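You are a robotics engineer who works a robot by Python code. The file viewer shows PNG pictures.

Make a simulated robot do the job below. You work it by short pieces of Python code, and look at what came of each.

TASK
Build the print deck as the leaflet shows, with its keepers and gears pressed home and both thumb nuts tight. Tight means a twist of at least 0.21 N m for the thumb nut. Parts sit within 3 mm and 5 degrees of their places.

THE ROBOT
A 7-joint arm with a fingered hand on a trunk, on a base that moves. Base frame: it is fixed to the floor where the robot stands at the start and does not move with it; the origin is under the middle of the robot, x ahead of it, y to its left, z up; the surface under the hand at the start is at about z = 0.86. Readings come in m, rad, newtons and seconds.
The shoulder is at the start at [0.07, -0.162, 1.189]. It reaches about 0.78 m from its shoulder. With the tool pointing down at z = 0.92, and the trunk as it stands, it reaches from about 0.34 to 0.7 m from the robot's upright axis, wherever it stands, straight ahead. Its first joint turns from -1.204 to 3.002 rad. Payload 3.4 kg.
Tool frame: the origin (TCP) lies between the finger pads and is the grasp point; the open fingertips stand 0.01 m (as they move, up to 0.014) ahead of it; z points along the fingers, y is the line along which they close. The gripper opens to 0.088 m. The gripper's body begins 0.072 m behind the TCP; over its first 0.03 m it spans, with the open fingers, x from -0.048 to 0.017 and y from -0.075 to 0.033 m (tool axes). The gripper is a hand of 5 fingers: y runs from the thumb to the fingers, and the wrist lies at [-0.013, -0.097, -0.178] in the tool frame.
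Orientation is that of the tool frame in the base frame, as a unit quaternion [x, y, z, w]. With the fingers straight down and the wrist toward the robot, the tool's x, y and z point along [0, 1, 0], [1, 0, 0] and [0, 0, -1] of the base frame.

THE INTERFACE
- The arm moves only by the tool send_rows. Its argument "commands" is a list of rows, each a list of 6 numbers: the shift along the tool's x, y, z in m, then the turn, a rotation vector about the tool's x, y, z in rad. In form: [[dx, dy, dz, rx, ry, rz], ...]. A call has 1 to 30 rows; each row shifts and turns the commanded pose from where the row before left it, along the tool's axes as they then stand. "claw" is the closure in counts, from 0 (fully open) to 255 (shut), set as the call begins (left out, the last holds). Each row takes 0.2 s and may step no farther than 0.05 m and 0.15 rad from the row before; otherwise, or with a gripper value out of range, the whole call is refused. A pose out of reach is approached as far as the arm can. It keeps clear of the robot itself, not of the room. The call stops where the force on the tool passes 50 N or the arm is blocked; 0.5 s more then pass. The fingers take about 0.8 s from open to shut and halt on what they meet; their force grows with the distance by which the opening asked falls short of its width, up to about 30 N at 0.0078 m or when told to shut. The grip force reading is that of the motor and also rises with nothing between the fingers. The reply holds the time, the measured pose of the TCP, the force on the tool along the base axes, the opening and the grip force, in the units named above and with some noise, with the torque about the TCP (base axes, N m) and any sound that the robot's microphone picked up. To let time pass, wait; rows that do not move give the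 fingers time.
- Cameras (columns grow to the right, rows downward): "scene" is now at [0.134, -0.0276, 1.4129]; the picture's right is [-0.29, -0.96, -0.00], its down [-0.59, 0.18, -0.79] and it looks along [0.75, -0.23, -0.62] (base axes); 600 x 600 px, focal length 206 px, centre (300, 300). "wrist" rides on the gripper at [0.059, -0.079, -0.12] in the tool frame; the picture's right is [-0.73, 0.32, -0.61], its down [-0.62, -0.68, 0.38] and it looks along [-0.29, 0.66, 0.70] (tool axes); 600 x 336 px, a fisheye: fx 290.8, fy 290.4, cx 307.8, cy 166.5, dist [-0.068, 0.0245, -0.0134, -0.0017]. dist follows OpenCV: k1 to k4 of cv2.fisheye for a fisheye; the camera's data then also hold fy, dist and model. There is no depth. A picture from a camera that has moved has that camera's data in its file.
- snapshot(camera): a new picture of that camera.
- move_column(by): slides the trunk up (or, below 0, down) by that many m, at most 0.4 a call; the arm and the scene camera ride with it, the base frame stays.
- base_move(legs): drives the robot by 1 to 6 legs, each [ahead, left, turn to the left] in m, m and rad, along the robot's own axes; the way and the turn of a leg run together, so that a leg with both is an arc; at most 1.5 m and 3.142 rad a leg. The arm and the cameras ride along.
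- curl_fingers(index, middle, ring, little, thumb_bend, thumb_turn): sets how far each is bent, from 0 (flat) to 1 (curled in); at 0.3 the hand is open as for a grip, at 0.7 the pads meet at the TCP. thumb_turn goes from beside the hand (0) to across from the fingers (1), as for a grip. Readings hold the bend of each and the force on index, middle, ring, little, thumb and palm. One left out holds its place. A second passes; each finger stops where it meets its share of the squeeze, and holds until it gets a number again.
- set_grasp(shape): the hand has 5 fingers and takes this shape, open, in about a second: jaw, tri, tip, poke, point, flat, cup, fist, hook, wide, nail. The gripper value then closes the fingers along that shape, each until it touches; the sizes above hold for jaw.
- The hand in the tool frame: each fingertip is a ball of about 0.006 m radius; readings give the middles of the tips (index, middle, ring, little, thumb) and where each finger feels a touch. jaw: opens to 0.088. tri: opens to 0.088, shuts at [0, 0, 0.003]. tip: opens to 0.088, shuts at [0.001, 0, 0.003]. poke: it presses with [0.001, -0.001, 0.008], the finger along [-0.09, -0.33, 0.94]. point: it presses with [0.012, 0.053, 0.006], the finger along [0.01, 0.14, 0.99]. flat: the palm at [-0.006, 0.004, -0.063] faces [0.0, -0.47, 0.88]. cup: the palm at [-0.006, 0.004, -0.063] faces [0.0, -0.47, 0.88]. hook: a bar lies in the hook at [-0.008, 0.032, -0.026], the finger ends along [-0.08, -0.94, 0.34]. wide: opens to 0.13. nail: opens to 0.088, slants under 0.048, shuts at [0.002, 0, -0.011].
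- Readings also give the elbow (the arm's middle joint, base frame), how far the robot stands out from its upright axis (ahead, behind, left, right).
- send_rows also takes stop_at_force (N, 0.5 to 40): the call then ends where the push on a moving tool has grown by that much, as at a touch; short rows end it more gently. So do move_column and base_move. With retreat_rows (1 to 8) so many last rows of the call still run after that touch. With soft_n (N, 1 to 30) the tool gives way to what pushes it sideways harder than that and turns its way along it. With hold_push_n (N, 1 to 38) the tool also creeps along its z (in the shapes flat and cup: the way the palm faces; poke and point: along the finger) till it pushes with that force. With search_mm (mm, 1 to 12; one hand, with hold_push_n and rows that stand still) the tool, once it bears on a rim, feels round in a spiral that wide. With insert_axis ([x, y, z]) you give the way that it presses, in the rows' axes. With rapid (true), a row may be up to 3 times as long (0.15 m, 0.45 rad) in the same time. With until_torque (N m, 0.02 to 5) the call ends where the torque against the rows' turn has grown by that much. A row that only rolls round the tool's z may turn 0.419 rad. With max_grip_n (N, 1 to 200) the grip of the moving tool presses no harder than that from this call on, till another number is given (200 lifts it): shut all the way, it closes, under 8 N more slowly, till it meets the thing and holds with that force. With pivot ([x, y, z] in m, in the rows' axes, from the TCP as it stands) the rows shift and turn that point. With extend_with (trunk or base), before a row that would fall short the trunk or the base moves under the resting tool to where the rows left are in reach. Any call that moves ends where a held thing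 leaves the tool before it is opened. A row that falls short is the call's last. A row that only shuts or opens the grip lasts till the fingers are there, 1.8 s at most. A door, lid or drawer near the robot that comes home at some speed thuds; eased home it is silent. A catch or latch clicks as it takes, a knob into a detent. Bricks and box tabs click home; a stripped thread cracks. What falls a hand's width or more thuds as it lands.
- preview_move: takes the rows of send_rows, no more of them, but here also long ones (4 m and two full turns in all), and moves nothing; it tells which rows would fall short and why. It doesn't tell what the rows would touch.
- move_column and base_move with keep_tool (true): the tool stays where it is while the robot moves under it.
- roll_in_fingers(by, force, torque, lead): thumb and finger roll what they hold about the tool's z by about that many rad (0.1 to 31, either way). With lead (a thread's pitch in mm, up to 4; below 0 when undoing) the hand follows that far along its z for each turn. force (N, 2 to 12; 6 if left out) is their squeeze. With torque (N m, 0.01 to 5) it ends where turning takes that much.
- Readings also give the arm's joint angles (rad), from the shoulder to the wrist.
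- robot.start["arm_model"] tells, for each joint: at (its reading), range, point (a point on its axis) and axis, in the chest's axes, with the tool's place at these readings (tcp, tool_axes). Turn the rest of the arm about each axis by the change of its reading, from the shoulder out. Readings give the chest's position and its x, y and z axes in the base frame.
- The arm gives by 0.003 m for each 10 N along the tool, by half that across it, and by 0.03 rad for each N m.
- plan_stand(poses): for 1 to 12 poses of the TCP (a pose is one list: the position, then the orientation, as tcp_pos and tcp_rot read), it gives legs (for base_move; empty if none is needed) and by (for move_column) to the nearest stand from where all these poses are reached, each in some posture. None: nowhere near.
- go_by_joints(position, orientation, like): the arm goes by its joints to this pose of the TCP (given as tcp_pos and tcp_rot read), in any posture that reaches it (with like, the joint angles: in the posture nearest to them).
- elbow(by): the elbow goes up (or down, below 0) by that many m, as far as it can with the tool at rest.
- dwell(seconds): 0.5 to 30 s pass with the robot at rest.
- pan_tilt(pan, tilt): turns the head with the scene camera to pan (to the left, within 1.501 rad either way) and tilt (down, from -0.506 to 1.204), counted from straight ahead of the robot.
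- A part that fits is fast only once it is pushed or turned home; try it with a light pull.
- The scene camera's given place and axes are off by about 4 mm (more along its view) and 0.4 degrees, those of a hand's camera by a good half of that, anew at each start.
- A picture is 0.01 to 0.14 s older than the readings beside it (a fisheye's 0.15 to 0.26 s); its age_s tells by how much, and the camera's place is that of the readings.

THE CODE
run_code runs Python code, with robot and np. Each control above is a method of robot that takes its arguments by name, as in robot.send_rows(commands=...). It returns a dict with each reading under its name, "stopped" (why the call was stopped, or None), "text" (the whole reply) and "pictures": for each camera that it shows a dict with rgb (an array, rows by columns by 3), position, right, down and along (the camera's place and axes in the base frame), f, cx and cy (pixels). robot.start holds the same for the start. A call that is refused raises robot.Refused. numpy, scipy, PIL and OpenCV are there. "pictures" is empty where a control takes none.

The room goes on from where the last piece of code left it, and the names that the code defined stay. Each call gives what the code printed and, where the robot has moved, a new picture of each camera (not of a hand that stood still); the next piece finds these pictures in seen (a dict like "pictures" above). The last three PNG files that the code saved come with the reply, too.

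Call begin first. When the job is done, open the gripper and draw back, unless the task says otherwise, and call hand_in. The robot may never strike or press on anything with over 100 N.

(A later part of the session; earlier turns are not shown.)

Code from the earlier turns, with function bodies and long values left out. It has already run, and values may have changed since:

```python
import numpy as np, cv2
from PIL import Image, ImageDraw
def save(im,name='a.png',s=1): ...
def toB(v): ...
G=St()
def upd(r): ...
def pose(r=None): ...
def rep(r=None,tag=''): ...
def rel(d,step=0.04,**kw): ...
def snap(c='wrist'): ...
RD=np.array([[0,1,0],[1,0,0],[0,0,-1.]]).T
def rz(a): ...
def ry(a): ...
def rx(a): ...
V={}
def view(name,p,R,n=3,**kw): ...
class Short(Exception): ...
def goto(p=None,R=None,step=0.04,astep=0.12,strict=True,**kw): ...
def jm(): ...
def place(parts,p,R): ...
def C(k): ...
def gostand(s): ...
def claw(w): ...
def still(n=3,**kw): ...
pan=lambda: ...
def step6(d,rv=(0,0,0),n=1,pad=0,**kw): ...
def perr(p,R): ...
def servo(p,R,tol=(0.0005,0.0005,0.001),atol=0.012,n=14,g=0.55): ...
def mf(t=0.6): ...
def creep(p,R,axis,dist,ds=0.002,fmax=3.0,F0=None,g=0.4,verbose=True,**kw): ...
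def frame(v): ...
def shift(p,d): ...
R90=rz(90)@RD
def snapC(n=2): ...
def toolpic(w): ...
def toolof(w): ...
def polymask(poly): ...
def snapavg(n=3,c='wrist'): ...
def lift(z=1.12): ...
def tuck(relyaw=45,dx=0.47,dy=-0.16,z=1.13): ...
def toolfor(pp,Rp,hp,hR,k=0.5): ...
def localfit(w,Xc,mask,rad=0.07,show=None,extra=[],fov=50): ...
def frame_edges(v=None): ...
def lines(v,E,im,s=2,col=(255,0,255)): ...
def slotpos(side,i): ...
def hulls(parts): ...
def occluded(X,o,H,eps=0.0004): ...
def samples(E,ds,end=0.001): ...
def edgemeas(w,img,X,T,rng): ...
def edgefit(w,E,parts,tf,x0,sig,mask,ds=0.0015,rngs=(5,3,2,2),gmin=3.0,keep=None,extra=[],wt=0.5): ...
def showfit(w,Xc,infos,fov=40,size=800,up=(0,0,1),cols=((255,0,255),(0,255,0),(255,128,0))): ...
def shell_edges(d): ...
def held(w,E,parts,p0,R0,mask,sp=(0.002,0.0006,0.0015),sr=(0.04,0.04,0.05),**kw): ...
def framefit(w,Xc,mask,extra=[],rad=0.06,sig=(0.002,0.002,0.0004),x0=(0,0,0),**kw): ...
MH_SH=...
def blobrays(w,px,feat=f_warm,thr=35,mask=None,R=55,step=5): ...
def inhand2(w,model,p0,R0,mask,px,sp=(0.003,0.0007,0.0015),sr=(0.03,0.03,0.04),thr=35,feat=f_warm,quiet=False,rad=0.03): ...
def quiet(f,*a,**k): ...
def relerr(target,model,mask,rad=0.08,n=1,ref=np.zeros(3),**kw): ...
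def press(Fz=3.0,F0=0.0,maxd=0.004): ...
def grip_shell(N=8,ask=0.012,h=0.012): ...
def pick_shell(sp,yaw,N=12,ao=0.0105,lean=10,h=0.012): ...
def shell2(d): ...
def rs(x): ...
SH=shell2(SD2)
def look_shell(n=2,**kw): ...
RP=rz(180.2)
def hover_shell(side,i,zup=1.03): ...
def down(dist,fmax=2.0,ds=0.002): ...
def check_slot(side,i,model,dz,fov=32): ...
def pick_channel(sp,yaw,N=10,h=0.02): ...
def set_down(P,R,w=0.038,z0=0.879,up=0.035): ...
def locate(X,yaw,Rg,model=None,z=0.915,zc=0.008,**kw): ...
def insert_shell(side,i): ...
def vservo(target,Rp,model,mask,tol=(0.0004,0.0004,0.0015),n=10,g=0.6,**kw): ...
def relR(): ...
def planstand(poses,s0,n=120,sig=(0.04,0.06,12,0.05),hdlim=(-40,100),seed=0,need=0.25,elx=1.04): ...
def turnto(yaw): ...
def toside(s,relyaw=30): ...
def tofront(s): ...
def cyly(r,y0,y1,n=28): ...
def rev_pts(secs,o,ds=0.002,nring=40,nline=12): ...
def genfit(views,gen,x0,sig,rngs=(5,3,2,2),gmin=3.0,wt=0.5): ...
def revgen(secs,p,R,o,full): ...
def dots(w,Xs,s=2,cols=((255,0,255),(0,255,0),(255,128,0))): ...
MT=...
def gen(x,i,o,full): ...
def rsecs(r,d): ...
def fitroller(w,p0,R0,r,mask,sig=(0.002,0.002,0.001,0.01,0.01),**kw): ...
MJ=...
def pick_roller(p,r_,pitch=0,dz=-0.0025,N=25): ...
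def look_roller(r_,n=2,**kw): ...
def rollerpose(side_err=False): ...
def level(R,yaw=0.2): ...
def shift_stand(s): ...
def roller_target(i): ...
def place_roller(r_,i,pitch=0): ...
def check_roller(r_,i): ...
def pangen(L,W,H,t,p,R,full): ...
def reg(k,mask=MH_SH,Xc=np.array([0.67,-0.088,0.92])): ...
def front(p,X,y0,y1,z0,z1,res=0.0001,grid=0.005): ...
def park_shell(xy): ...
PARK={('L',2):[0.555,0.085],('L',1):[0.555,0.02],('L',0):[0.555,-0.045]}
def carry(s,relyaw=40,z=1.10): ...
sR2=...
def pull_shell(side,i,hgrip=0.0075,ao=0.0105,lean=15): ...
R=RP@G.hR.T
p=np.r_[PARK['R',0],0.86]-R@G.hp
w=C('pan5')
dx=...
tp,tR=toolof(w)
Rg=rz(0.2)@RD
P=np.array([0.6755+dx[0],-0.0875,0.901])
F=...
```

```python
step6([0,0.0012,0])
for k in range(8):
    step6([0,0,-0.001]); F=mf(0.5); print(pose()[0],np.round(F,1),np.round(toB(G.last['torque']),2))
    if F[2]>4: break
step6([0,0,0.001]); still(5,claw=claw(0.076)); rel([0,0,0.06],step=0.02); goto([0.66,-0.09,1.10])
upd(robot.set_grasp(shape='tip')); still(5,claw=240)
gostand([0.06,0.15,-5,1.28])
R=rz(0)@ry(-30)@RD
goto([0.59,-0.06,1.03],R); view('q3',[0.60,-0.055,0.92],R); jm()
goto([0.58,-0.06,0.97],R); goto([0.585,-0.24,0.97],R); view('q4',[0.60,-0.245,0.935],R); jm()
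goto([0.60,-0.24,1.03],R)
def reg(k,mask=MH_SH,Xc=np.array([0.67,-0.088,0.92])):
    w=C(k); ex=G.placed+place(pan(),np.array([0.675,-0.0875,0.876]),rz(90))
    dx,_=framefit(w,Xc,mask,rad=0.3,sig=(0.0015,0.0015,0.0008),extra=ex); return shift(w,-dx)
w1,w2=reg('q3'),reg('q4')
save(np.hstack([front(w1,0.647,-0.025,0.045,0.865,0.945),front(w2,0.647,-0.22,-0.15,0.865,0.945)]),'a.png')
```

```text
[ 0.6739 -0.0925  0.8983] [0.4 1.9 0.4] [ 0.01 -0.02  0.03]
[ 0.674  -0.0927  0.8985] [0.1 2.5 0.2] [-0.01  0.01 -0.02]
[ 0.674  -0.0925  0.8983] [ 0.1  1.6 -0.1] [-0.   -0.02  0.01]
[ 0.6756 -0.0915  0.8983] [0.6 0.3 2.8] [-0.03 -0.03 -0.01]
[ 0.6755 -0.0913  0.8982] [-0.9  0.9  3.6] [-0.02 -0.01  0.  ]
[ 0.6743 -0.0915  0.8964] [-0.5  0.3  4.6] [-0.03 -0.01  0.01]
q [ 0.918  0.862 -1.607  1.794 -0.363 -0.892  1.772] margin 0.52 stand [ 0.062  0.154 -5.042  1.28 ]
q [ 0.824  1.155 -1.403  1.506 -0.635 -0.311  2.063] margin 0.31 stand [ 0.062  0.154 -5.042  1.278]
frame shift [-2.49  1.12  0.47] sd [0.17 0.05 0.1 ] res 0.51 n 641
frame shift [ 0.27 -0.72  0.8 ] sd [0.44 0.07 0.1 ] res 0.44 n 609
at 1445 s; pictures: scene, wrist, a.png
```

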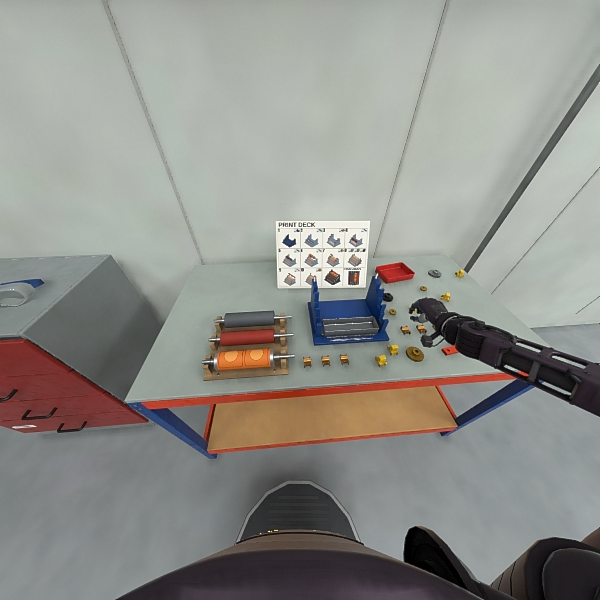

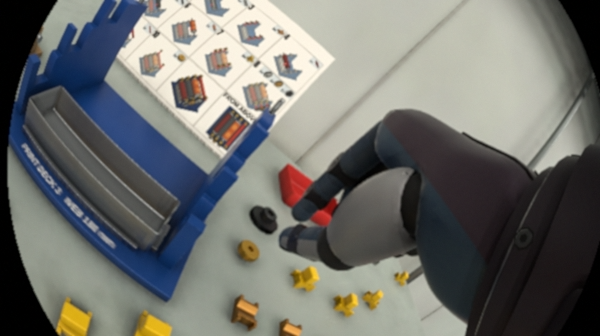

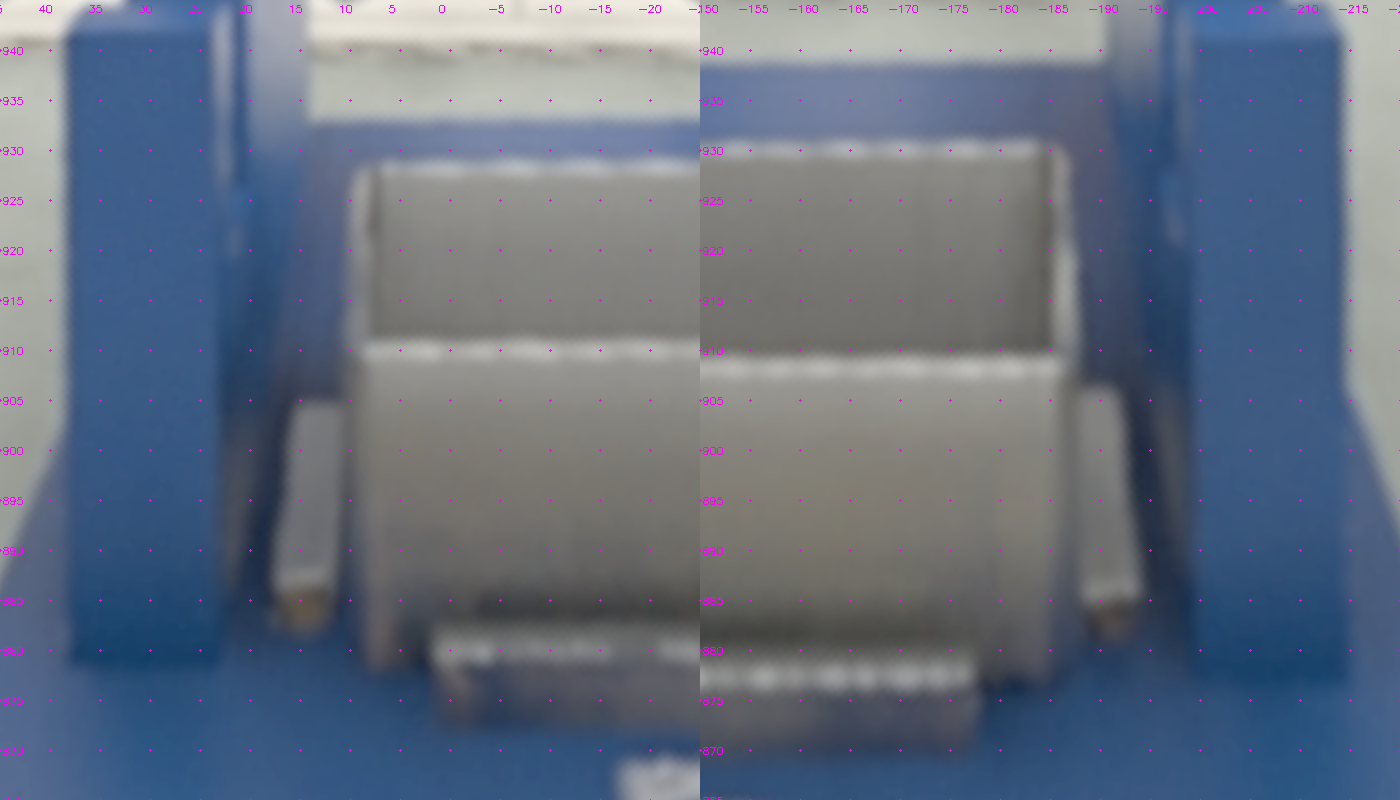

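```python
goto([0.60,-0.2,1.10],RD); upd(robot.elbow(by=0.08)); carry(sR2,55); still(4,claw=claw(0.036))
ims=[]
for i in (0,1,2):
    xy=PARK['R',i]; goto(np.r_[pose()[0][:2],max(1.05,pose()[0][2])]); goto(np.r_[xy,1.05],R90)
    sp=locate(xy,0,R90); ya=(sp[2]+90+90)%180-90; ya=ya if ya>0 else ya+180
    pick_shell(sp,sp[2]+90,lean=13,ao=0.011); look_shell(); assert G.res<0.5
    insert_shell('R',i); ims.append(np.array(Image.open('a.png')))
save(np.vstack(ims),'a.png',0.8)
```

```text
q [ 1.937  0.997 -2.054  1.852  1.855 -0.717 -0.243] margin 0.51 stand [ 0.114 -0.4   17.418  1.308]
located [ 0.6615 -0.4402  1.062 ] res 0.16
   d [-0.   1.3 -6.5] F [-0.6 -0.   3.2]
 t=1471 p [ 0.6506 -0.4391  0.8706] F [-0.7  0.9  2.4] T [0.06 0.   0.  ] w 0.0349 ff [2.4, 0.1, 0.0, 0.1, 0.4, 0.0] stop: None 
 t=1475 p [ 0.6501 -0.4392  0.8711] F [0.4 0.1 2. ] T [ 0.05 -0.03  0.01] w 0.0151 ff [9.6, 0.0, 0.1, 0.1, 7.9, 0.0] stop: None 
[[0.0001, 0.0147, 0.0041], [-0.0065, -0.002, -0.049], [-0.0212, -0.0039, -0.0552], [-0.0312, -0.0043, -0.0583], [-0.0006, -0.0177, 0.0032]]
 t=1477 p [ 0.6504 -0.44    0.8819] F [-0.9  0.  -0.4] T [0.01 0.03 0.  ] w 0.0154 ff [12.0, 0.1, 0.0, 0.1, 11.9, 0.0] stop: None 
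[ 0.3671  0.1617 -0.57  ] [[0.0001, 0.0147, 0.0041], [-0.0065, -0.002, -0.049], [-0.0212, -0.0039, -0.0552], [-0.0312, -0.0043, -0.0583], [-0.0005, -0.0161, 0.0029]]
in hand: p [-6.2  0.1 13. ] rot [1.1 2.2 1.6] res 0.16 n 81
q [ 1.44   0.333 -2.025  1.272  1.611 -0.358 -0.44 ] margin 0.36 stand [ 0.114 -0.4   17.418  1.317]
in hand: p [-5.4 -0.4 12.8] rot [0.1 3.2 2.9] res 0.18 n 91
  it 0 err mm [-2.1  0.3 -7.4] deg [-1.3 -1.1  0.8] shift [-0.5  0.5  1.9] res 0.46 n 227
  it 1 err mm [-0.1  0.3 -0.5] deg [-0.6 -0.4  0.4] shift [-2.3 -0.8  1.7] res 0.36 n 220
  down 36.1 of 36.0 mm F [-0.6  1.2  0.6] T [ 0.03 -0.01  0.  ] [12.8, 0.1, 0.1, 0.1, 12.2, 0.0]  []
frame shift [0.37 0.93 0.1 ] sd [0.12 0.18 0.41] res 0.59 n 331
located [ 0.6614 -0.3735  1.4077] res 0.20
   d [-1.1  0.4 -7.1] F [-0.3 -0.4  3.3]
 t=1510 p [ 0.6494 -0.3734  0.87  ] F [-0.7 -0.1  4.6] T [-0.04 -0.01 -0.04] w 0.0347 ff [1.3, 0.0, 0.0, 0.0, 2.3, 0.0] stop: None 
 t=1514 p [ 0.6497 -0.3732  0.8702] F [ 0.5 -0.8  1. ] T [-0.   -0.02  0.01] w 0.0184 ff [11.0, 0.0, 0.1, 0.0, 9.5, 0.0] stop: None 
[[-0.0003, 0.0148, 0.0037], [-0.0068, -0.002, -0.0488], [-0.0213, -0.0043, -0.0546], [-0.031, -0.0045, -0.0595], [0.0001, -0.0171, 0.002]]
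 t=1516 p [ 0.65   -0.3742  0.8812] F [-0.1  0.2 -0.5] T [-0.04 -0.   -0.02] w 0.0187 ff [11.3, 0.0, 0.1, 0.0, 11.3, 0.0] stop: None 
[ 0.2541 -0.0586 -0.71  ] [[0.0011, 0.0135, 0.0032], [-0.0068, -0.002, -0.0488], [-0.0209, -0.0035, -0.0548], [-0.031, -0.0045, -0.0595], [0.0, -0.0166, 0.0022]]
in hand: p [-7.2 -0.1 13.3] rot [ 1.4  3.5 -0.5] res 0.16 n 79
q [ 1.368  0.36  -1.737  1.162  1.595 -0.555 -0.606] margin 0.56 stand [ 0.114 -0.4   17.418  1.312]
in hand: p [-6.4 -0.5 13.3] rot [1.2 5.1 1.1] res 0.20 n 81
  it 0 err mm [-0.6  0.6 -9. ] deg [-1.1 -1.5  1.6] shift [ 0.1 -0.1  1.2] res 0.44 n 304
  it 2 err mm [-0.6 -0.3  0.7] deg [ 0.1 -0.3  0.6] shift [-0.  -0.5  0.5] res 0.52 n 293
  down 33.8 of 36.0 mm F [-0.8 -0.7  0.5] T [ 0.02 -0.    0.02] [11.4, 0.0, 0.1, 0.0, 11.8, 0.0] stopped in row 18: the force on the tool []
frame shift [-0.11  0.9   0.06] sd [0.1  0.15 0.37] res 0.53 n 413
located [ 0.6617 -0.3078  1.6025] res 0.20
   d [ 0.1  0.4 -5.6] F [-0.7  0.7  3.4]
 t=1546 p [ 0.6509 -0.3077  0.8715] F [0.2 0.5 3.4] T [0.09 0.04 0.02] w 0.0351 ff [3.4, 0.1, 0.1, 0.0, 0.0, 0.0] stop: None 
 t=1550 p [ 0.6524 -0.3065  0.8698] F [ 1.1 -1.1  3.7] T [ 0.1  -0.01 -0.05] w 0.0202 ff [16.0, 0.0, 0.1, 0.1, 11.3, 0.1] stop: None 
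[[0.001, 0.015, 0.0024], [-0.0077, -0.002, -0.049], [-0.0206, -0.0026, -0.0549], [-0.0314, -0.0057, -0.0586], [-0.0007, -0.0152, 0.0014]]
 t=1552 p [ 0.6517 -0.3068  0.8812] F [-0.7 -0.1 -1.4] T [ 0.    0.02 -0.03] w 0.0197 ff [11.3, 0.0, 0.0, 0.1, 11.4, 0.0] stop: None 
[ 0.1578 -0.3261 -0.89  ] [[-0.0002, 0.0158, 0.0028], [-0.0064, -0.0018, -0.0494], [-0.0206, -0.0026, -0.0549], [-0.0314, -0.0057, -0.0586], [0.0, -0.0147, 0.002]]
in hand: p [-6.1  0.5 12.5] rot [2.  2.5 3.7] res 0.25 n 103
q [ 1.354  0.225 -1.506  0.756  1.827 -0.824 -1.089] margin 0.59 stand [ 0.114 -0.4   17.418  1.31 ]
in hand: p [-6.2  0.3 12.1] rot [1.2 3.3 1.8] res 0.26 n 85
  it 0 err mm [-1.3 -1.2 -6.9] deg [-0.1 -0.8 -2.4] shift [-0.1 -1.2 -0.1] res 0.60 n 272
  it 2 err mm [ 0.  -0.1  0.2] deg [-0.   0.1 -0.5] shift [-1.2  0.2  0.4] res 0.49 n 246
  down 34.0 of 36.0 mm F [0.2 0.  0.4] T [-0.   -0.02 -0.03] [11.6, 0.0, 0.0, 0.0, 12.0, 0.1] stopped in row 18: the force on the tool []
!! short [-0.0213  0.004  -0.0315] 0.167 ['out of reach, approached as far as the arm can: row 3 (row 3: the arm is stretched; short by 0.018 m and 0.087 rad)'] [1.442, 0.021, -1.368, 0.248, 1.892, -1.058, -1.182]
Traceback (most recent call last):
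  File "code105", line 8, in <module>
    insert_shell('R',i); ims.append(np.array(Image.open('a.png')))
    ~~~~~~~~~~~~^^^^^^^
  File "code73", line 16, in insert_shell
    goto(S0+[0.035,-0.01,0.095],rz(80)@RD)
    ~~~~^^^^^^^^^^^^^^^^^^^^^^^^^^^^^^^^^^
Short
at 1570 s; pictures: scene, wrist, a.png
```

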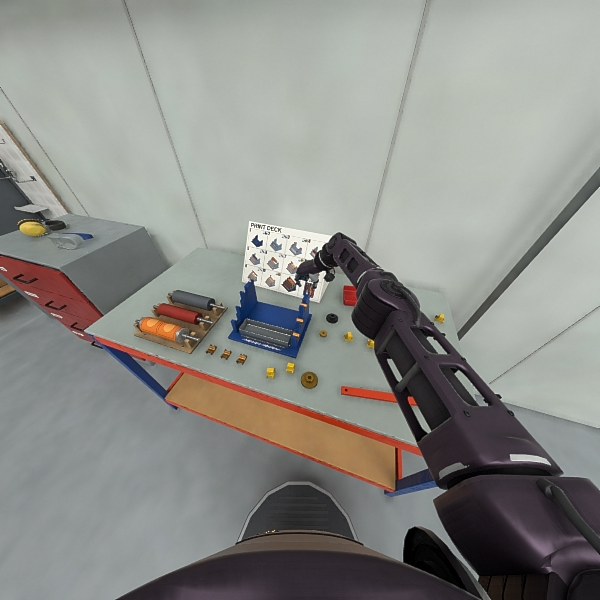

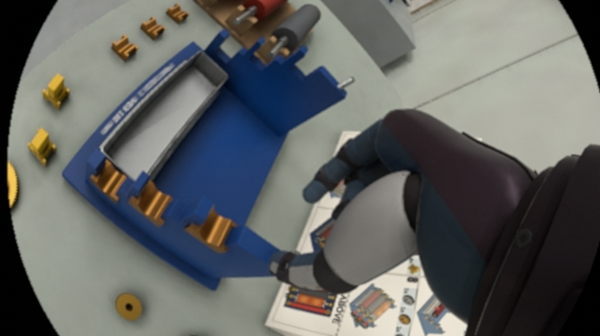

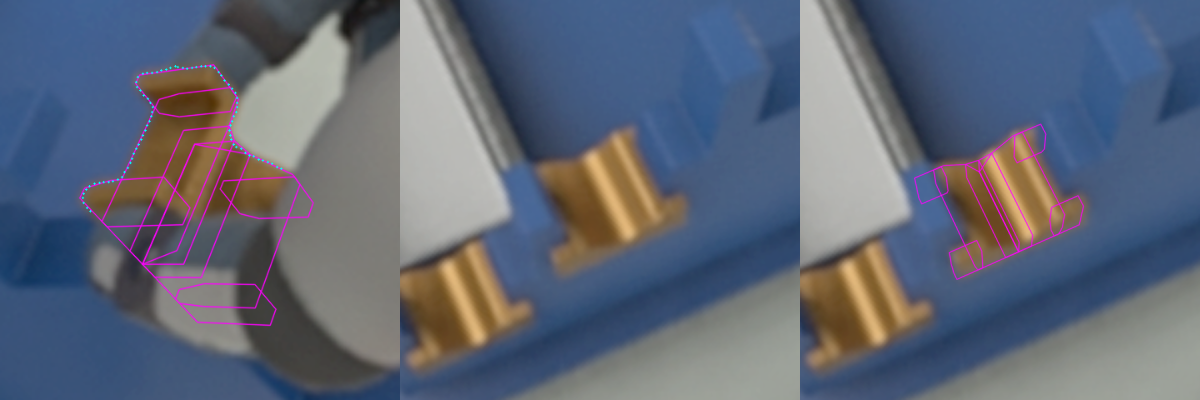

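```python
goto([0.72,-0.21,1.10],rz(80)@RD); carry([0.15,-0.09,32,1.35],50)
ims=[]
for i in (0,1,2):
    xy=PARK['L',i]; goto(np.r_[xy[0]+0.05,xy[1],1.05],R90) if i==0 else (goto(np.r_[pose()[0][:2],max(1.06,pose()[0][2])]),goto(np.r_[xy[0]+0.05,xy[1],1.05],R90))
    goto(np.r_[xy,1.0],R90)
    sp=locate(xy,0,R90)
    pick_shell(sp,sp[2]+90,lean=13,ao=0.011); look_shell(); assert G.res<0.5
    insert_shell('L',i); ims.append(np.array(Image.open('a.png')))
    if G.last['joint angles'][0]<1.2: upd(robot.elbow(by=0.06))
save(np.vstack(ims),'a.png',0.8)
```

```text
q [ 1.545  1.049 -1.653  1.895  1.534 -0.834 -0.026] margin 0.58 stand [ 0.153 -0.095 32.487  1.348]
located [ 0.5579 -0.0438  1.0795] res 0.20
   d [ 0.5  1.  -6.5] F [0.6 0.1 1.9]
 t=1591 p [ 0.5475 -0.043   0.8706] F [1.  0.1 2.7] T [-0.02 -0.02 -0.01] w 0.0353 ff [1.5, 0.1, 0.1, 0.1, 1.1, 0.0] stop: None 
 t=1595 p [ 0.548  -0.0443  0.8699] F [0.9 0.4 1.6] T [ 0.01  0.   -0.03] w 0.0202 ff [11.4, 0.1, 0.0, 0.0, 10.8, 0.1] stop: None 
[[0.0009, 0.0132, 0.0034], [-0.0071, -0.0019, -0.0498], [-0.0209, -0.0053, -0.053], [-0.0311, -0.0057, -0.0586], [0.0004, -0.0177, 0.0019]]
 t=1596 p [ 0.5475 -0.0454  0.8817] F [-0.2  0.6 -0.8] T [ 0.    0.   -0.03] w 0.0192 ff [10.2, 0.1, 0.0, 0.0, 10.3, 0.0] stop: None 
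[-0.4605  0.1023 -0.79  ] [[0.0, 0.0148, 0.0026], [-0.0071, -0.0019, -0.0498], [-0.0204, -0.0023, -0.0553], [-0.0305, -0.0032, -0.0589], [0.0005, -0.0169, 0.0014]]
in hand: p [-5.1 -0.4 13.6] rot [0.4 3.8 2.3] res 0.19 n 84
q [ 1.005  0.955 -1.534  1.744  0.937 -0.534 -0.143] margin 0.53 stand [ 0.153 -0.094 32.487  1.348]
in hand: p [-5.7 -0.2 13.6] rot [1.2 4.  0.8] res 0.27 n 92
  it 0 err mm [-2.6  0.1 -7.4] deg [ 0.9 -0.1 -1.4] shift [-1.7 -0.   1.9] res 0.37 n 243
  it 5 err mm [-0.2  0.4  0.2] deg [ 0.1 -0.1 -0.5] shift [-1.   0.6  1. ] res 0.39 n 231
  down 7.6 of 36.0 mm F [-0.  -0.   0.5] T [-0.01  0.04 -0.04] [11.3, 0.0, 0.1, 0.0, 11.4, 0.2] stopped in row 6: the force on the tool  []
Traceback (most recent call last):
  File "code106", line 9, in <module>
    insert_shell('L',i); ims.append(np.array(Image.open('a.png')))
    ~~~~~~~~~~~~^^^^^^^
  File "code73", line 14, in insert_shell
    if tot<0.018: rel([0,0,0.004]); raise Short('not in')
                                    ^^^^^^^^^^^^^^^^^^^^^
Short: not in
at 1610 s; pictures: scene, wrist
```

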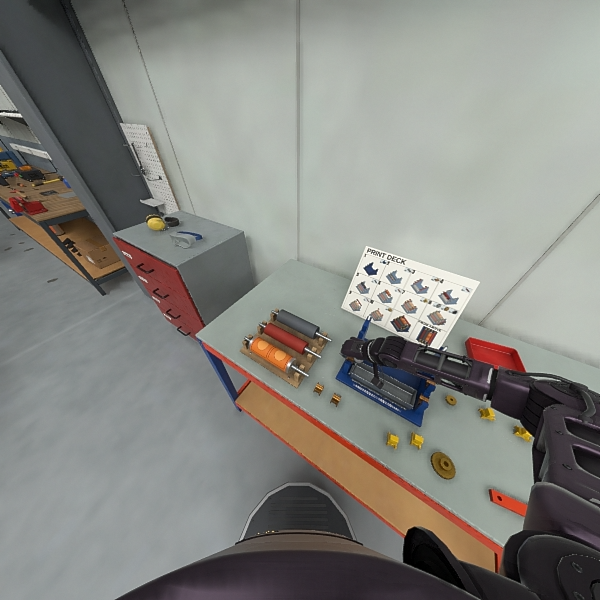

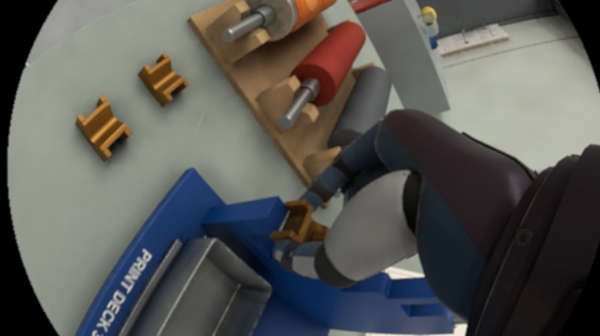

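```python
def insert_shell(side,i,first=True):
    S0=slotpos(side,i)
    for tr in range(3):
        if first and tr==0: hover_shell(side,i)
        else:
            rel([0,0,0.012]); look_shell(2); G.im0=G.im; vservo(S0+[0,0,0.004],RP,SH,MH_SH,tol=(0.0004,0.0004,0.002))
        assert G.res<0.5
        tot=0
        for k in range(4):
            d,F,st=down(0.036-tot,fmax=3.0); tot+=d
            if not st or F[2]>1.0 or tot>0.031: break
        if tot>0.018: break
    else: rel([0,0,0.004]); raise Short('not in')
    still(5,claw=claw(0.034)); rel([0,0,0.05],step=0.012)
    goto(S0+[0.02,-0.01,0.095],rz(80)@RD,strict=False)
    im=check_slot(side,i,SH,-0.030,22); save(np.hstack([cv2.resize(G.im0,(400,400)),cv2.resize(im,(800,400),interpolation=cv2.INTER_AREA)]),'a.png')
insert_shell('L',0,first=False); ims=[np.array(Image.open('a.png'))]
for i in (1,2):
    if G.last['joint angles'][0]<1.2: upd(robot.elbow(by=0.06))
    xy=PARK['L',i]; goto(np.r_[pose()[0][:2],max(1.06,pose()[0][2])]); goto(np.r_[xy[0]+0.05,xy[1],1.05],R90)
    goto(np.r_[xy,1.0],R90)
    sp=locate(xy,0,R90)
    pick_shell(sp,sp[2]+90,lean=13,ao=0.011); look_shell(); assert G.res<0.5
    insert_shell('L',i); ims.append(np.array(Image.open('a.png')))
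save(np.vstack(ims),'a.png',0.8)
```

```text
in hand: p [-5.8 -0.4 13.3] rot [0.2 3.9 0.1] res 0.26 n 83
  it 0 err mm [-0.3 -0.  -9.9] deg [-0.8 -0.2 -1.4] shift [-2.1  0.4  1.2] res 0.31 n 242
  it 2 err mm [-0.1 -0.3  0.3] deg [-0.1  0.2 -0.7] shift [-0.5 -0.1  1.5] res 0.44 n 227
  down 6.0 of 36.0 mm F [-0.6  0.  -0.4] T [ 0.04 -0.02  0.01] [11.0, 0.0, 0.0, 0.0, 11.3, 0.0] stopped in row 5: the force on the tool  []
  down -0.1 of 30.0 mm F [0.1 0.2 1.3] T [ 0.01  0.01 -0.03] [11.4, 0.0, 0.0, 0.0, 11.1, 0.0] stopped in row 3: the force on the tool  []
in hand: p [-5.6 -0.6 13.5] rot [0.6 4.7 1.4] res 0.28 n 85
  it 0 err mm [ 1.2  1.5 -4.8] deg [ 0.  -0.5  0.6] shift [-1.8  0.6  1.7] res 0.44 n 229
  it 4 err mm [-0.   0.4  0.6] deg [ 0.2 -0.1  0.2] shift [-1.   0.7  1.3] res 0.38 n 220
  down 5.3 of 36.0 mm F [-0.1 -0.4  0.9] T [ 0.03 -0.01  0.  ] [10.8, 0.1, 0.1, 0.1, 11.2, 0.1] stopped in row 6: the force on the tool  []
  down 0.4 of 30.7 mm F [0.1 0.2 1.3] T [ 0.02  0.03 -0.02] [11.1, 0.0, 0.0, 0.0, 11.0, 0.0] stopped in row 3: the force on the tool  []
in hand: p [-5.7 -0.7 13.6] rot [0.6 6.1 0.5] res 0.30 n 89
  it 0 err mm [ 0.9  0.7 -4.6] deg [ 0.4 -1.3 -0.8] shift [-1.3  0.7  1.7] res 0.38 n 228
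  it 2 err mm [ 0.2 -0.  -0.8] deg [-0.  -0.3 -0.2] shift [-0.2 -0.   2.4] res 0.49 n 228
  down 13.0 of 36.0 mm F [ 1.7  1.2 -1.3] T [ 0.01  0.   -0.01] [11.5, 0.0, 0.0, 0.0, 10.1, 0.1] stopped in row 8: the force on the tool  []
  down 22.3 of 23.0 mm F [3.  1.5 0.8] T [ 0.01 -0.02  0.02] [11.7, 0.1, 0.1, 0.0, 10.2, 0.0]  []
frame shift [0.73 0.35 0.62] sd [0.15 0.19 0.42] res 0.47 n 325
located [0.5561 0.02   1.1568] res 0.16
   d [-0.3  0.9 -6.6] F [-0.4  0.2  3.2]
 t=1658 p [0.545  0.0207 0.8705] F [-0.5 -0.1  3.1] T [-0.04  0.01  0.02] w 0.0346 ff [1.3, 0.1, 0.0, 0.1, 2.2, 0.0] stop: None 
 t=1661 p [0.5452 0.021  0.8707] F [0.1 0.3 2.9] T [0.09 0.01 0.01] w 0.0176 ff [15.3, 0.1, 0.0, 0.0, 11.3, 0.0] stop: None 
[[0.0002, 0.0148, 0.0035], [-0.0061, -0.0023, -0.049], [-0.0208, -0.0056, -0.0537], [-0.0308, -0.0066, -0.0585], [0.0001, -0.0167, 0.0017]]
 t=1662 p [0.5462 0.0202 0.8817] F [ 0.4 -0.4 -0.6] T [-0.02 -0.03  0.  ] w 0.0186 ff [11.7, 0.0, 0.1, 0.0, 11.8, 0.0] stop: None 
[ 0.0854 -0.0016 -0.49  ] [[0.0004, 0.0153, 0.0047], [-0.0061, -0.0023, -0.049], [-0.0213, -0.0033, -0.0548], [-0.031, -0.0052, -0.0591], [0.0001, -0.0167, 0.0017]]
in hand: p [-5.9  0.5 12.6] rot [1.5 3.3 0.1] res 0.19 n 83
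q [ 1.358  0.942 -1.894  1.653  1.192 -0.382 -0.185] margin 0.38 stand [ 0.153 -0.094 32.487  1.347]
in hand: p [-6.   0.5 13.2] rot [2.1 5.4 2.9] res 0.37 n 95
  it 0 err mm [-0.8 -1.5 -7.1] deg [-0.1 -1.9  2.5] shift [-1.1  1.5  1.2] res 0.58 n 321
  it 1 err mm [-0.1 -0.4 -0.3] deg [ 0.3 -0.8  0.7] shift [0.2 2.5 1.2] res 0.51 n 305
  down 34.7 of 36.0 mm F [ 0.8 -0.3  2.4] T [ 0.02 -0.02 -0.01] [11.6, 0.0, 0.0, 0.0, 11.7, 0.0]  []
frame shift [-0.16  0.07  1.06] sd [0.11 0.15 0.37] res 0.50 n 397
located [0.5577 0.0844 1.7361] res 0.14
   d [-1.1  1.6 -7.5] F [0.2 0.1 2.4]
 t=1691 p [0.5457 0.0857 0.8696] F [1.2 0.9 2.2] T [ 0.06 -0.01 -0.02] w 0.0327 ff [3.3, 0.0, 0.1, 0.1, 0.0, 0.0] stop: None 
 t=1694 p [0.546  0.0854 0.8708] F [-0.1  0.1  0. ] T [ 0.04 -0.02 -0.02] w 0.0196 ff [10.2, 0.0, 0.0, 0.1, 10.1, 0.0] stop: None 
[[-0.0001, 0.0149, 0.0031], [-0.0066, -0.0023, -0.0489], [-0.0217, -0.0068, -0.0545], [-0.0308, -0.005, -0.058], [-0.0008, -0.0163, 0.0019]]
 t=1696 p [0.5474 0.0833 0.8835] F [ 0.   0.5 -0.6] T [-0.02  0.02  0.04] w 0.0198 ff [10.7, 0.0, 0.0, 0.0, 10.6, 0.1] stop: None 
[-0.4547 -0.2139 -0.63  ] [[-0.0001, 0.0149, 0.0031], [-0.0066, -0.0023, -0.0489], [-0.0206, -0.0052, -0.0536], [-0.0312, -0.0054, -0.0586], [0.0003, -0.0164, 0.0019]]
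in hand: p [-5.4  0.2 12.7] rot [1.2 2.4 4.7] res 0.22 n 93
q [ 1.37   0.915 -1.747  1.45   1.712 -0.559 -0.773] margin 0.56 stand [ 0.153 -0.094 32.487  1.348]
in hand: p [-6.1  0.4 13.1] rot [2.5 2.5 1.8] res 0.23 n 93
  it 0 err mm [ 0.1 -0.6 -7. ] deg [ 2.2 -0.1 -2.5] shift [0.2 0.9 1.4] res 0.44 n 289
  it 2 err mm [-0.3 -0.1  0.9] deg [ 0.1 -0.1 -0.2] shift [-0.9  0.8  0.9] res 0.43 n 261
  down 8.5 of 36.0 mm F [ 1.7  2.3 -1.3] T [-0.    0.01 -0.04] [11.6, 0.0, 0.0, 0.0, 9.5, 0.1] stopped in row 8: the force on the tool  []
  down 25.5 of 27.5 mm F [2.1 2.1 0.7] T [ 0.02 -0.05 -0.02] [11.7, 0.1, 0.0, 0.0, 9.4, 0.0] stopped in row 14: the force on the tool []
frame shift [-0.7   0.35  0.63] sd [0.11 0.16 0.41] res 0.42 n 321
at 1717 s; pictures: scene, wrist, a.png
```

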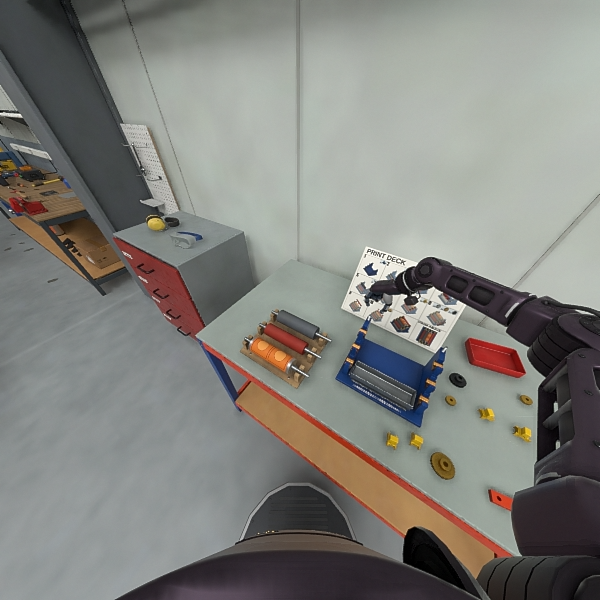

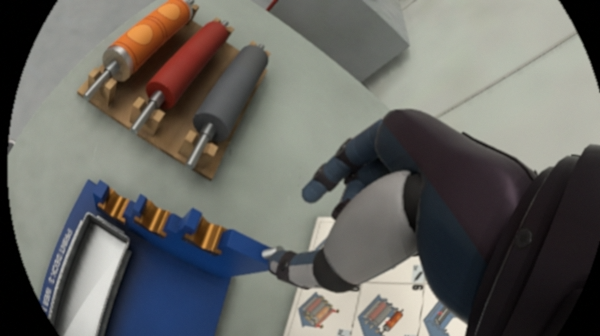

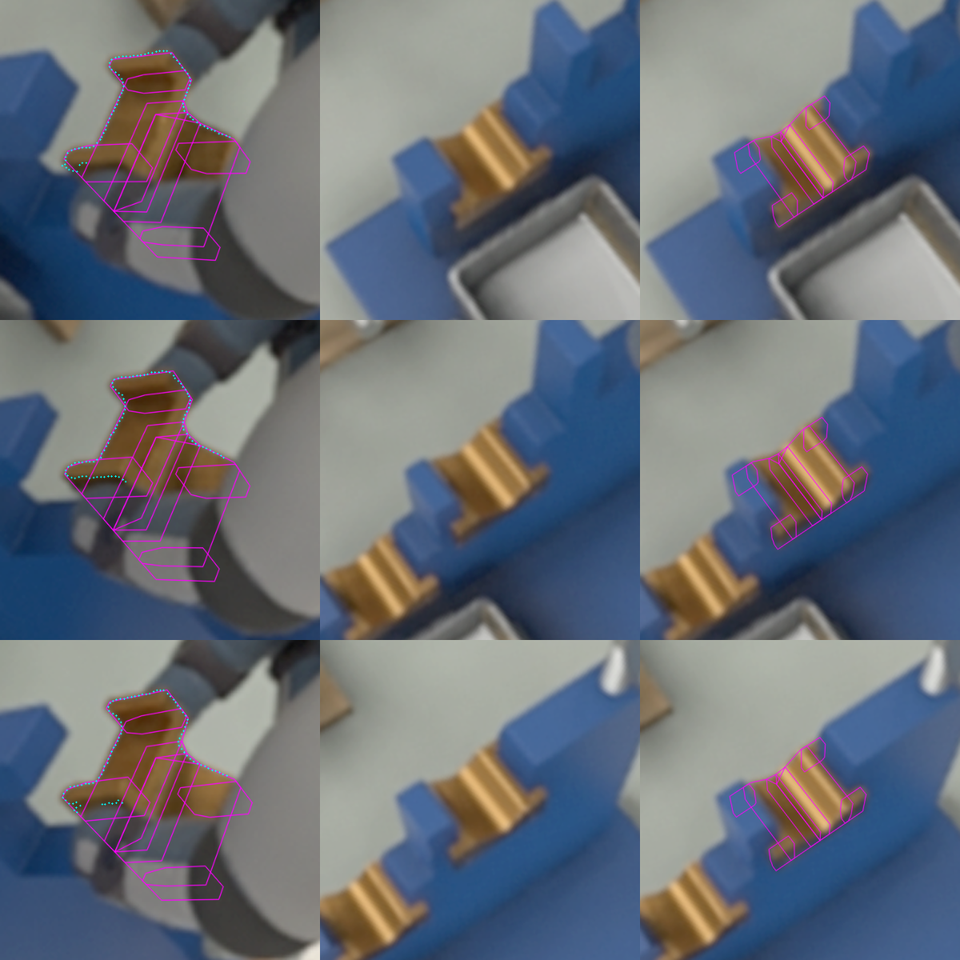

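```python
import glob, inspect
import types
fn=[k for k,v in globals().items() if isinstance(v,types.FunctionType)]
miss=[]
for k in fn:
    v=globals()[k]
    try:
        sig=str(inspect.signature(v))
    except Exception as e: sig='?'
    miss.append('%s%s [%s]'%(k,sig[:110].replace('\n',' '),v.__code__.co_filename[-14:]))
print('\n'.join(miss))
```

```text
ray(p, u, v) [<string>]
hit(p, u, v, z=0.86, axis=2) [<string>]
proj(p, X) [<string>]
tri(obs) [<string>]
virt(p, target, fov=40, size=900, up=(0, 0, 1), h=None) [<string>]
ortho(p, x0, x1, y0, y1, z, res=0.0005, grid=0.01) [<string>]
save(im, name='a.png', s=1) [<string>]
crop(p, u0, v0, u1, v1, s=4, name='a.png', step=None) [<string>]
A(u, v) [code2]
toB(v) [<string>]
frB(v) [<string>]
picB(p) [<string>]
upd(r) [<string>]
pose(r=None) [<string>]
rep(r=None, tag='') [<string>]
rows_to(p0, R0, p1, R1, step=0.04, astep=0.12, nmin=1) [<string>]
send(rows, **kw) [<string>]
goto(p=None, R=None, step=0.04, astep=0.12, strict=True, **kw) [<string>]
rel(d, step=0.04, **kw) [<string>]
prev(p, R) [<string>]
basepose(p, R) [<string>]
gbj(p, R, like=None) [<string>]
snap(c='wrist') [<string>]
rz(a) [<string>]
ry(a) [<string>]
rx(a) [<string>]
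leafpt(a, b) [code5]
leafimg(p, a0, a1, b0, b1, res=0.0003) [code5]
campose(target, R, dist, px=(200, 130)) [code5]
snapavg(n=3, c='wrist') [code46]
sharp(im, sig=3, amt=1.0) [code8]
view(name, p, R, n=3, **kw) [code11]
side(p, Y, x0=0.6, x1=0.87, z0=0.85, z1=1.07, res=0.00025, grid=0.01) [code12]
gam(im, g=0.6) [code12]
least_squares(fun, x0, jac='2-point', bounds=(-inf, inf), method='trf', ftol=1e-08, xtol=1e-08, gtol=1e-08, x_scale=None, l [/_lib/_util.py]
rodr(a, t) [<string>]
fk(q, full=False) [<string>]
chest(r=None) [<string>]
ik1(p, R, q0, margin=0.0, it=60) [<string>]
marg(q) [<string>]
ikall(p, R, ch=None, n=25, margin=0.1, seed=0) [<string>]
joints_world(q, ch=None) [<string>]
C(k) [code24]
handmask(name) [code14]
res(x) [code29]
rect(p) [code14]
corr(p, x) [<string>]
resid(x) [code15]
ikm(p, R, q0, it=40) [<string>]
where() [<string>]
stand(X=None, Y=None, z=None, hd=None, keep=False) [<string>]
jm() [<string>]
box(a0, a1, b0, b1, z0, z1) [<string>]
cyl(r, z0, z1, n=40, c=(0, 0)) [<string>]
camR(p) [<string>]
f_warm(im) [<string>]
contour(p, X, rad, feat=<function f_warm at 0x7fcc1e056020>, thr=25, size=240, mask=None, near=True) [<string>]
sil_res(p, rays, parts) [<string>]
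place(parts, p, R) [<string>]
draw(v, parts, col=(255, 0, 255), pts=None, s=2) [<string>]
keeper(d) [<string>]
sheet(ims, n=5) [code21]
rays_of(p, uv) [<string>]
outline(p, feat, thr, mask, step=8, minarea=1500) [<string>]
f_blue(im) [<string>]
frame(v) [code42]
resF(v, xc=None) [code25]
wire(p, parts, s=2, col=(255, 0, 255), g=0.6, im=None) [code25]
home(p=None, R=None) [code26]
shell(d) [code29]
tabdist(X, Y) [<string>]
evalstand(s, poses) [<string>]
planstand(poses, s0, n=120, sig=(0.04, 0.06, 12, 0.05), hdlim=(-40, 100), seed=0, need=0.25, elx=1.04) [code78]
drive(X, Y, hd=None) [<string>]
gostand(s) [<string>]
claw(w) [code33]
still(n=3, **kw) [code33]
fine(p, R=None, n=2, tol=0.0004, **kw) [code33]
pan() [code33]
stepw(d, n=1, pad=0, **kw) [code37]
step6(d, rv=(0, 0, 0), n=1, pad=0, **kw) [<string>]
perr(p, R) [<string>]
servo(p, R, tol=(0.0005, 0.0005, 0.001), atol=0.012, n=14, g=0.55) [<string>]
mf(t=0.6) [<string>]
creep(p, R, axis, dist, ds=0.002, fmax=3.0, F0=None, g=0.4, verbose=True, **kw) [<string>]
shift(p, d) [code42]
rs(x) [code66]
snapC(n=2) [<string>]
fitpart(w, model, X, yaw, feat=<function f_warm at 0x7fcc1e056020>, thr=22, rad=0.032, mask=None, z=0.86, show=None,  [<string>]
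toolpic(w) [<string>]
toolof(w) [<string>]
polymask(poly) [<string>]
inhand(w, model, p0, R0, mask, sp=(0.003, 0.0007, 0.002), sr=(0.1, 0.2, 0.1), thr=22, rad=0.032, ctr=None, feat=<fun [<string>]
pick_shell(sp, yaw, N=12, ao=0.0105, lean=10, h=0.012) [code65]
lift(z=1.12) [code49]
tuck(relyaw=45, dx=0.47, dy=-0.16, z=1.13) [code49]
toolfor(pp, Rp, hp, hR, k=0.5) [code49]
localfit(w, Xc, mask, rad=0.07, show=None, extra=[], fov=50) [code49]
frame_edges(v=None) [code49]
lines(v, E, im, s=2, col=(255, 0, 255)) [code49]
slotpos(side, i) [code49]
look_shell(n=2, **kw) [code66]
hover_shell(side, i, zup=1.03) [code67]
map_coordinates(input, coordinates, output=None, order=3, mode='constant', cval=0.0, prefilter=True) [terpolation.py]
hulls(parts) [<string>]
occluded(X, o, H, eps=0.0004) [<string>]
samples(E, ds, end=0.001) [<string>]
edgemeas(w, img, X, T, rng) [<string>]
edgefit(w, E, parts, tf, x0, sig, mask, ds=0.0015, rngs=(5, 3, 2, 2), gmin=3.0, keep=None, extra=[], wt=0.5) [<string>]
showfit(w, Xc, infos, fov=40, size=800, up=(0, 0, 1), cols=((255, 0, 255), (0, 255, 0), (255, 128, 0))) [<string>]
shell_edges(d) [<string>]
held(w, E, parts, p0, R0, mask, sp=(0.002, 0.0006, 0.0015), sr=(0.04, 0.04, 0.05), **kw) [<string>]
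framefit(w, Xc, mask, extra=[], rad=0.06, sig=(0.002, 0.002, 0.0004), x0=(0, 0, 0), **kw) [<string>]
blobrays(w, px, feat=<function f_warm at 0x7fcc1e056020>, thr=35, mask=None, R=55, step=5) [<string>]
inhand2(w, model, p0, R0, mask, px, sp=(0.003, 0.0007, 0.0015), sr=(0.03, 0.03, 0.04), thr=35, feat=<function f_warm  [<string>]
quiet(f, *a, **k) [<string>]
relerr(target, model, mask, rad=0.08, n=1, ref=array([0., 0., 0.]), **kw) [<string>]
vservo(target, Rp, model, mask, tol=(0.0004, 0.0004, 0.0015), n=10, g=0.6, **kw) [code74]
press(Fz=3.0, F0=0.0, maxd=0.004) [code64]
grip_shell(N=8, ask=0.012, h=0.012) [code64]
shell2(d) [code66]
down(dist, fmax=2.0, ds=0.002) [code67]
check_slot(side, i, model, dz, fov=32) [code68]
pick_channel(sp, yaw, N=10, h=0.02) [code72]
set_down(P, R, w=0.038, z0=0.879, up=0.035) [code72]
locate(X, yaw, Rg, model=None, z=0.915, zc=0.008, **kw) [code73]
insert_shell(side, i, first=True) [code107]
relR() [code74]
carry(s, relyaw=40, z=1.1) [code100]
turnto(yaw) [code80]
toside(s, relyaw=30) [code81]
tofront(s) [code81]
cyly(r, y0, y1, n=28) [<string>]
rev_pts(secs, o, ds=0.002, nring=40, nline=12) [<string>]
genfit(views, gen, x0, sig, rngs=(5, 3, 2, 2), gmin=3.0, wt=0.5) [<string>]
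rsecs(r, d) [code86]
revgen(secs, p, R, o, full) [<string>]
dots(w, Xs, s=2, cols=((255, 0, 255), (0, 255, 0), (255, 128, 0))) [<string>]
gen(x, i, o, full) [code85]
fitroller(w, p0, R0, r, mask, sig=(0.002, 0.002, 0.001, 0.01, 0.01), **kw) [code87]
pick_roller(p, r_, pitch=0, dz=-0.0025, N=25) [code88]
look_roller(r_, n=2, **kw) [code88]
rollerpose(side_err=False) [code89]
level(R, yaw=0.2) [code89]
shift_stand(s) [code89]
roller_target(i) [code90]
place_roller(r_, i, pitch=0) [code90]
check_roller(r_, i) [code92]
pangen(L, W, H, t, p, R, full) [code94]
reg(k, mask=array([[0, 0, 0, ..., 0, 0, 0],        [0, 0, 0, ..., 0, 0, 0],        [0, 0, 0, ..., 0, 0, 0],       [code104]
front(p, X, y0, y1, z0, z1, res=0.0001, grid=0.005) [code96]
pull_shell(side, i, hgrip=0.0075, ao=0.0105, lean=15) [code101]
park_shell(xy) [code98]
at 1717 s; pictures: none, as the robot has not moved
```

```python
import linecache
print(list(V.keys())); print(sorted(glob.glob('*.png')))
s=snap('scene'); w=snap('wrist'); save(s,'a.png',1.6); save(w,'b.png',1.6); jm(); rep()
```

```text
['f1', 'f2', 'f3', 'f4', 'f5', 'k1', 'k2', 'k3', 'k4', 'k5', 'k6', 's1', 's2', 's3', 's4', 's5', 'p1', 'p2', 'pan1', 'pan2', 'pan3', 'pan4', 'r0', 'r1', 'r2', 'far1', 'far2', 'gg1', 'gg2', 'j1', 'q1', 'q2', 'pan5', 'q3', 'q4']
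['a.png', 'b.png', 'c.png']
q [ 1.487  0.88  -1.677  1.243  1.95  -0.833 -0.644] margin 0.58 stand [ 0.153 -0.094 32.487  1.35 ]
 t=1717 p [0.7816 0.023  1.1037] F [ 0.5 -0.  -0.4] T [-0.04  0.03 -0.01] w 0.0337 ff [0.1, 0.0, 0.0, 0.0, 0.0, 0.0] stop: None
at 1717 s; pictures: a.png, b.png
```

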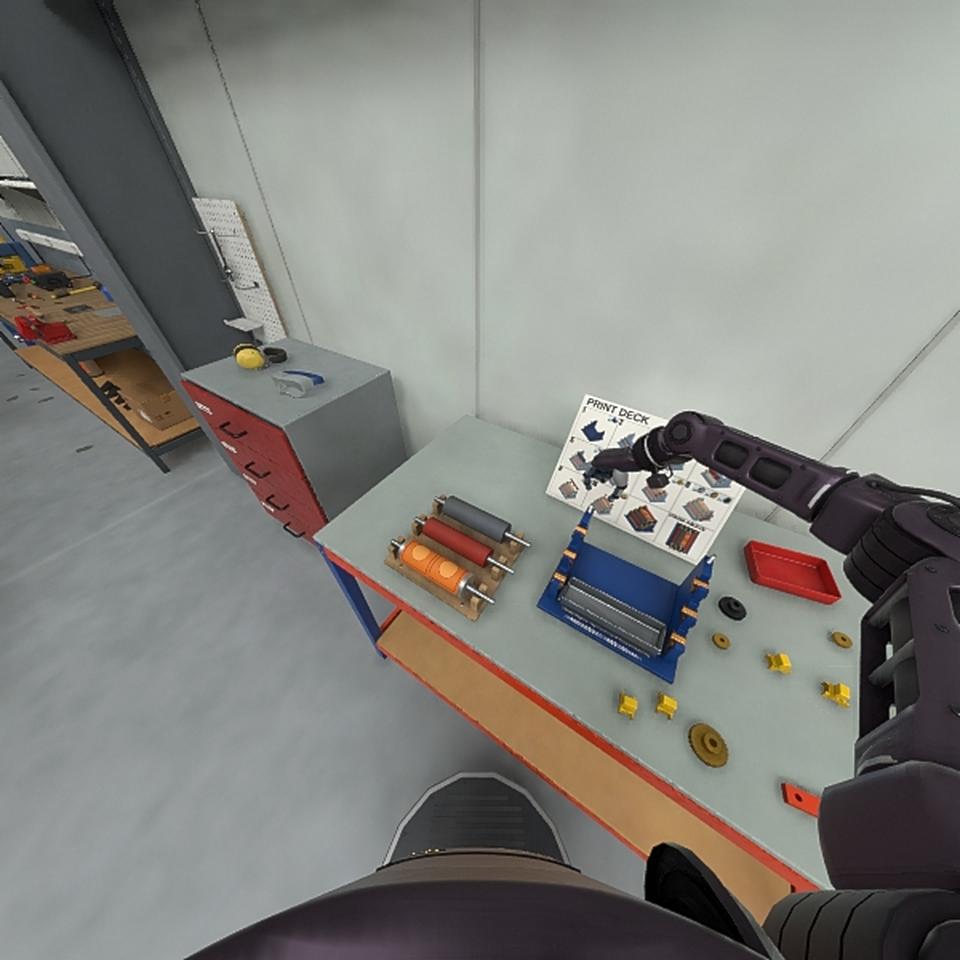

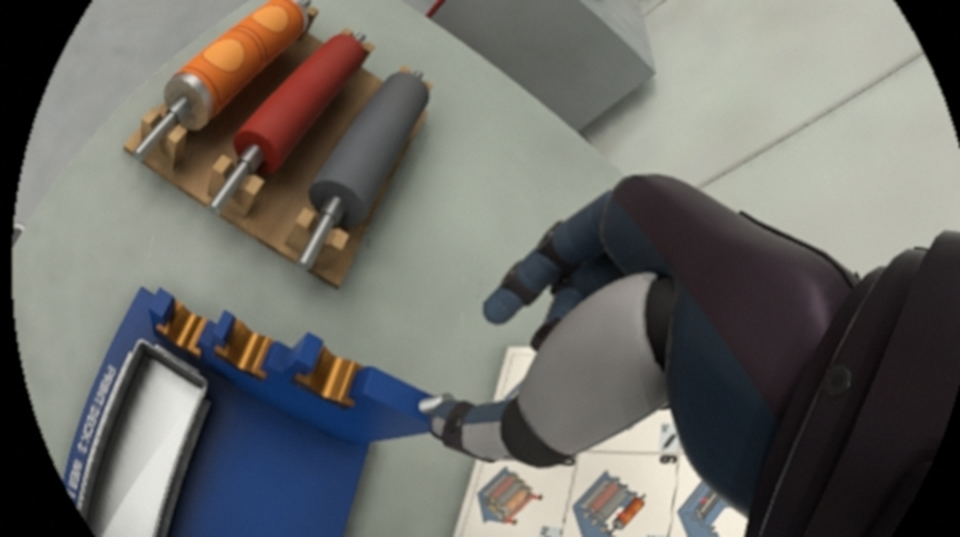

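```python
for n in (87,88,89,90,91,92):
    src=''.join(linecache.getlines('code%d'%n))
    # drop function bodies
    import ast
    try:
        t=ast.parse(src); L=src.split('\n'); out=[]
        for nd in t.body:
            if not isinstance(nd,ast.FunctionDef): out+=L[nd.lineno-1:nd.end_lineno]
        print('##',n); print('\n'.join(out))
    except Exception as e: print(n,e)
```

```text
## 87
RDIM=np.array([0.0886,0.106,0.009,0.006,0.1335,0.1555])
RL={'red':(np.array([0.6443,0.2813,0.9084]),0.0243,0),'grey':(np.array([0.7287,0.2816,0.9082]),0.0276,1),'orange':(np.array([0.5605,0.2814,0.9082]),0.029,2)}
MJ=polymask([(308,152),(335,134),(382,105),(420,100),(600,130),(600,336),(440,336),(410,262),(345,294),(300,322),(250,328),(245,295),(275,272),(305,258),(328,220),(330,200),(312,170)])&RING
P,r_,i_=RL['red']
sr=planstand([(P,RD),(P+[0,0,0.19],RD)],[0.06,0.55,-12,1.32],n=60)
SF=planstand([([0.6755,-0.088,0.925],RD),([0.763,-0.088,0.995],ry(6)@RD),([0.72,-0.088,1.10],RD)],[0.12,0.2,-12,1.34],n=80)
carry(sr,relyaw=10); upd(robot.set_grasp(shape='jaw')); still(4,claw=claw(2*r_+0.016))
carry(sr,relyaw=10); upd(robot.set_grasp(shape='jaw')); still(4,claw=claw(2*r_+0.016))
carry(sr,relyaw=10); upd(robot.set_grasp(shape='jaw')); still(4,claw=claw(2*r_+0.016))
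goto(P+[0,0,0.16],RD); goto(P+[0,0,0.06],RD); jm()
goto(P+[0,0,0.16],RD); goto(P+[0,0,0.06],RD); jm()
goto(P+[0,0,0.16],RD); goto(P+[0,0,0.06],RD); jm()
w=snapC(2); p,R=fitroller(w,P,np.eye(3),r_,MJ); save(dots(w,G.rinf['Xs']),'a.png')
w=snapC(2); p,R=fitroller(w,P,np.eye(3),r_,MJ); save(dots(w,G.rinf['Xs']),'a.png')
w=snapC(2); p,R=fitroller(w,P,np.eye(3),r_,MJ); save(dots(w,G.rinf['Xs']),'a.png')
## 88
pick_roller(p,r_)
upd(robot.dwell(seconds=3)); rep()
upd(robot.dwell(seconds=3)); rep()
MR=polymask([(300,160),(335,134),(382,105),(420,100),(600,130),(600,336),(440,336),(410,262),(345,294),(315,302),(280,300),(260,285),(262,262),(290,258),(315,250),(328,215),(318,195)])&RING
look_roller(r_); save(G.im,'a.png')
look_roller(r_); save(G.im,'a.png')
## 89
rel([0,0,0.05],step=0.012); look_roller(r_); rep()
rel([0,0,0.05],step=0.012); look_roller(r_); rep()
rel([0,0,0.05],step=0.012); look_roller(r_); rep()
goto([0.60,0.28,1.02],step=0.02); look_roller(r_); rep(); jm()
goto([0.60,0.28,1.02],step=0.02); look_roller(r_); rep(); jm()
goto([0.60,0.28,1.02],step=0.02); look_roller(r_); rep(); jm()
goto([0.60,0.28,1.02],step=0.02); look_roller(r_); rep(); jm()
drive(0.10,0.235); rep(); look_roller(r_); jm()
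drive(0.10,0.235); rep(); look_roller(r_); jm()
drive(0.10,0.235); rep(); look_roller(r_); jm()
drive(0.10,0.235); rep(); look_roller(r_); jm()
## 90
G.placed=[]
place_roller(r_,0)
## 91
rep(); print(G.last['text'].split('fingertips')[1][:600])
rep(); print(G.last['text'].split('fingertips')[1][:600])
for k in range(4):
    F=mf(0.5); step6([np.clip(F[0]*0.0004,-.001,.001),0,-0.0007 if F[2]<0 else 0]); print(np.round(F,1),pose()[0],G.last['finger forces'])
w=look_roller(r_,2); tp,tR=toolof(w)
w=look_roller(r_,2); tp,tR=toolof(w)
dx,inf=framefit(w,slotpos('L',0),MR,extra=place([cyly(s[2],s[0],s[1]) for s in rsecs(r_,RDIM)],tp+tR@G.hp,tR@G.hR),rad=0.09,sig=(0.0015,0.0015,0.0006))
print((tp+tR@G.hp-dx-roller_target(0))*1000)
save(showfit(w,slotpos('L',0)+[0,-0.008,-0.012],[],28,700),'a.png')
## 92
step6([0,0,0.0006]); still(6,claw=claw(2*r_+0.014)); rep()
step6([0,0,0.0006]); still(6,claw=claw(2*r_+0.014)); rep()
step6([0,0,0.0006]); still(6,claw=claw(2*r_+0.014)); rep()
rel([0,0,0.06],step=0.015)
RPOSE={}; RPOSE[0]=check_roller(r_,0)
RPOSE={}; RPOSE[0]=check_roller(r_,0)
at 1717 s; pictures: none, as the robot has not moved
```

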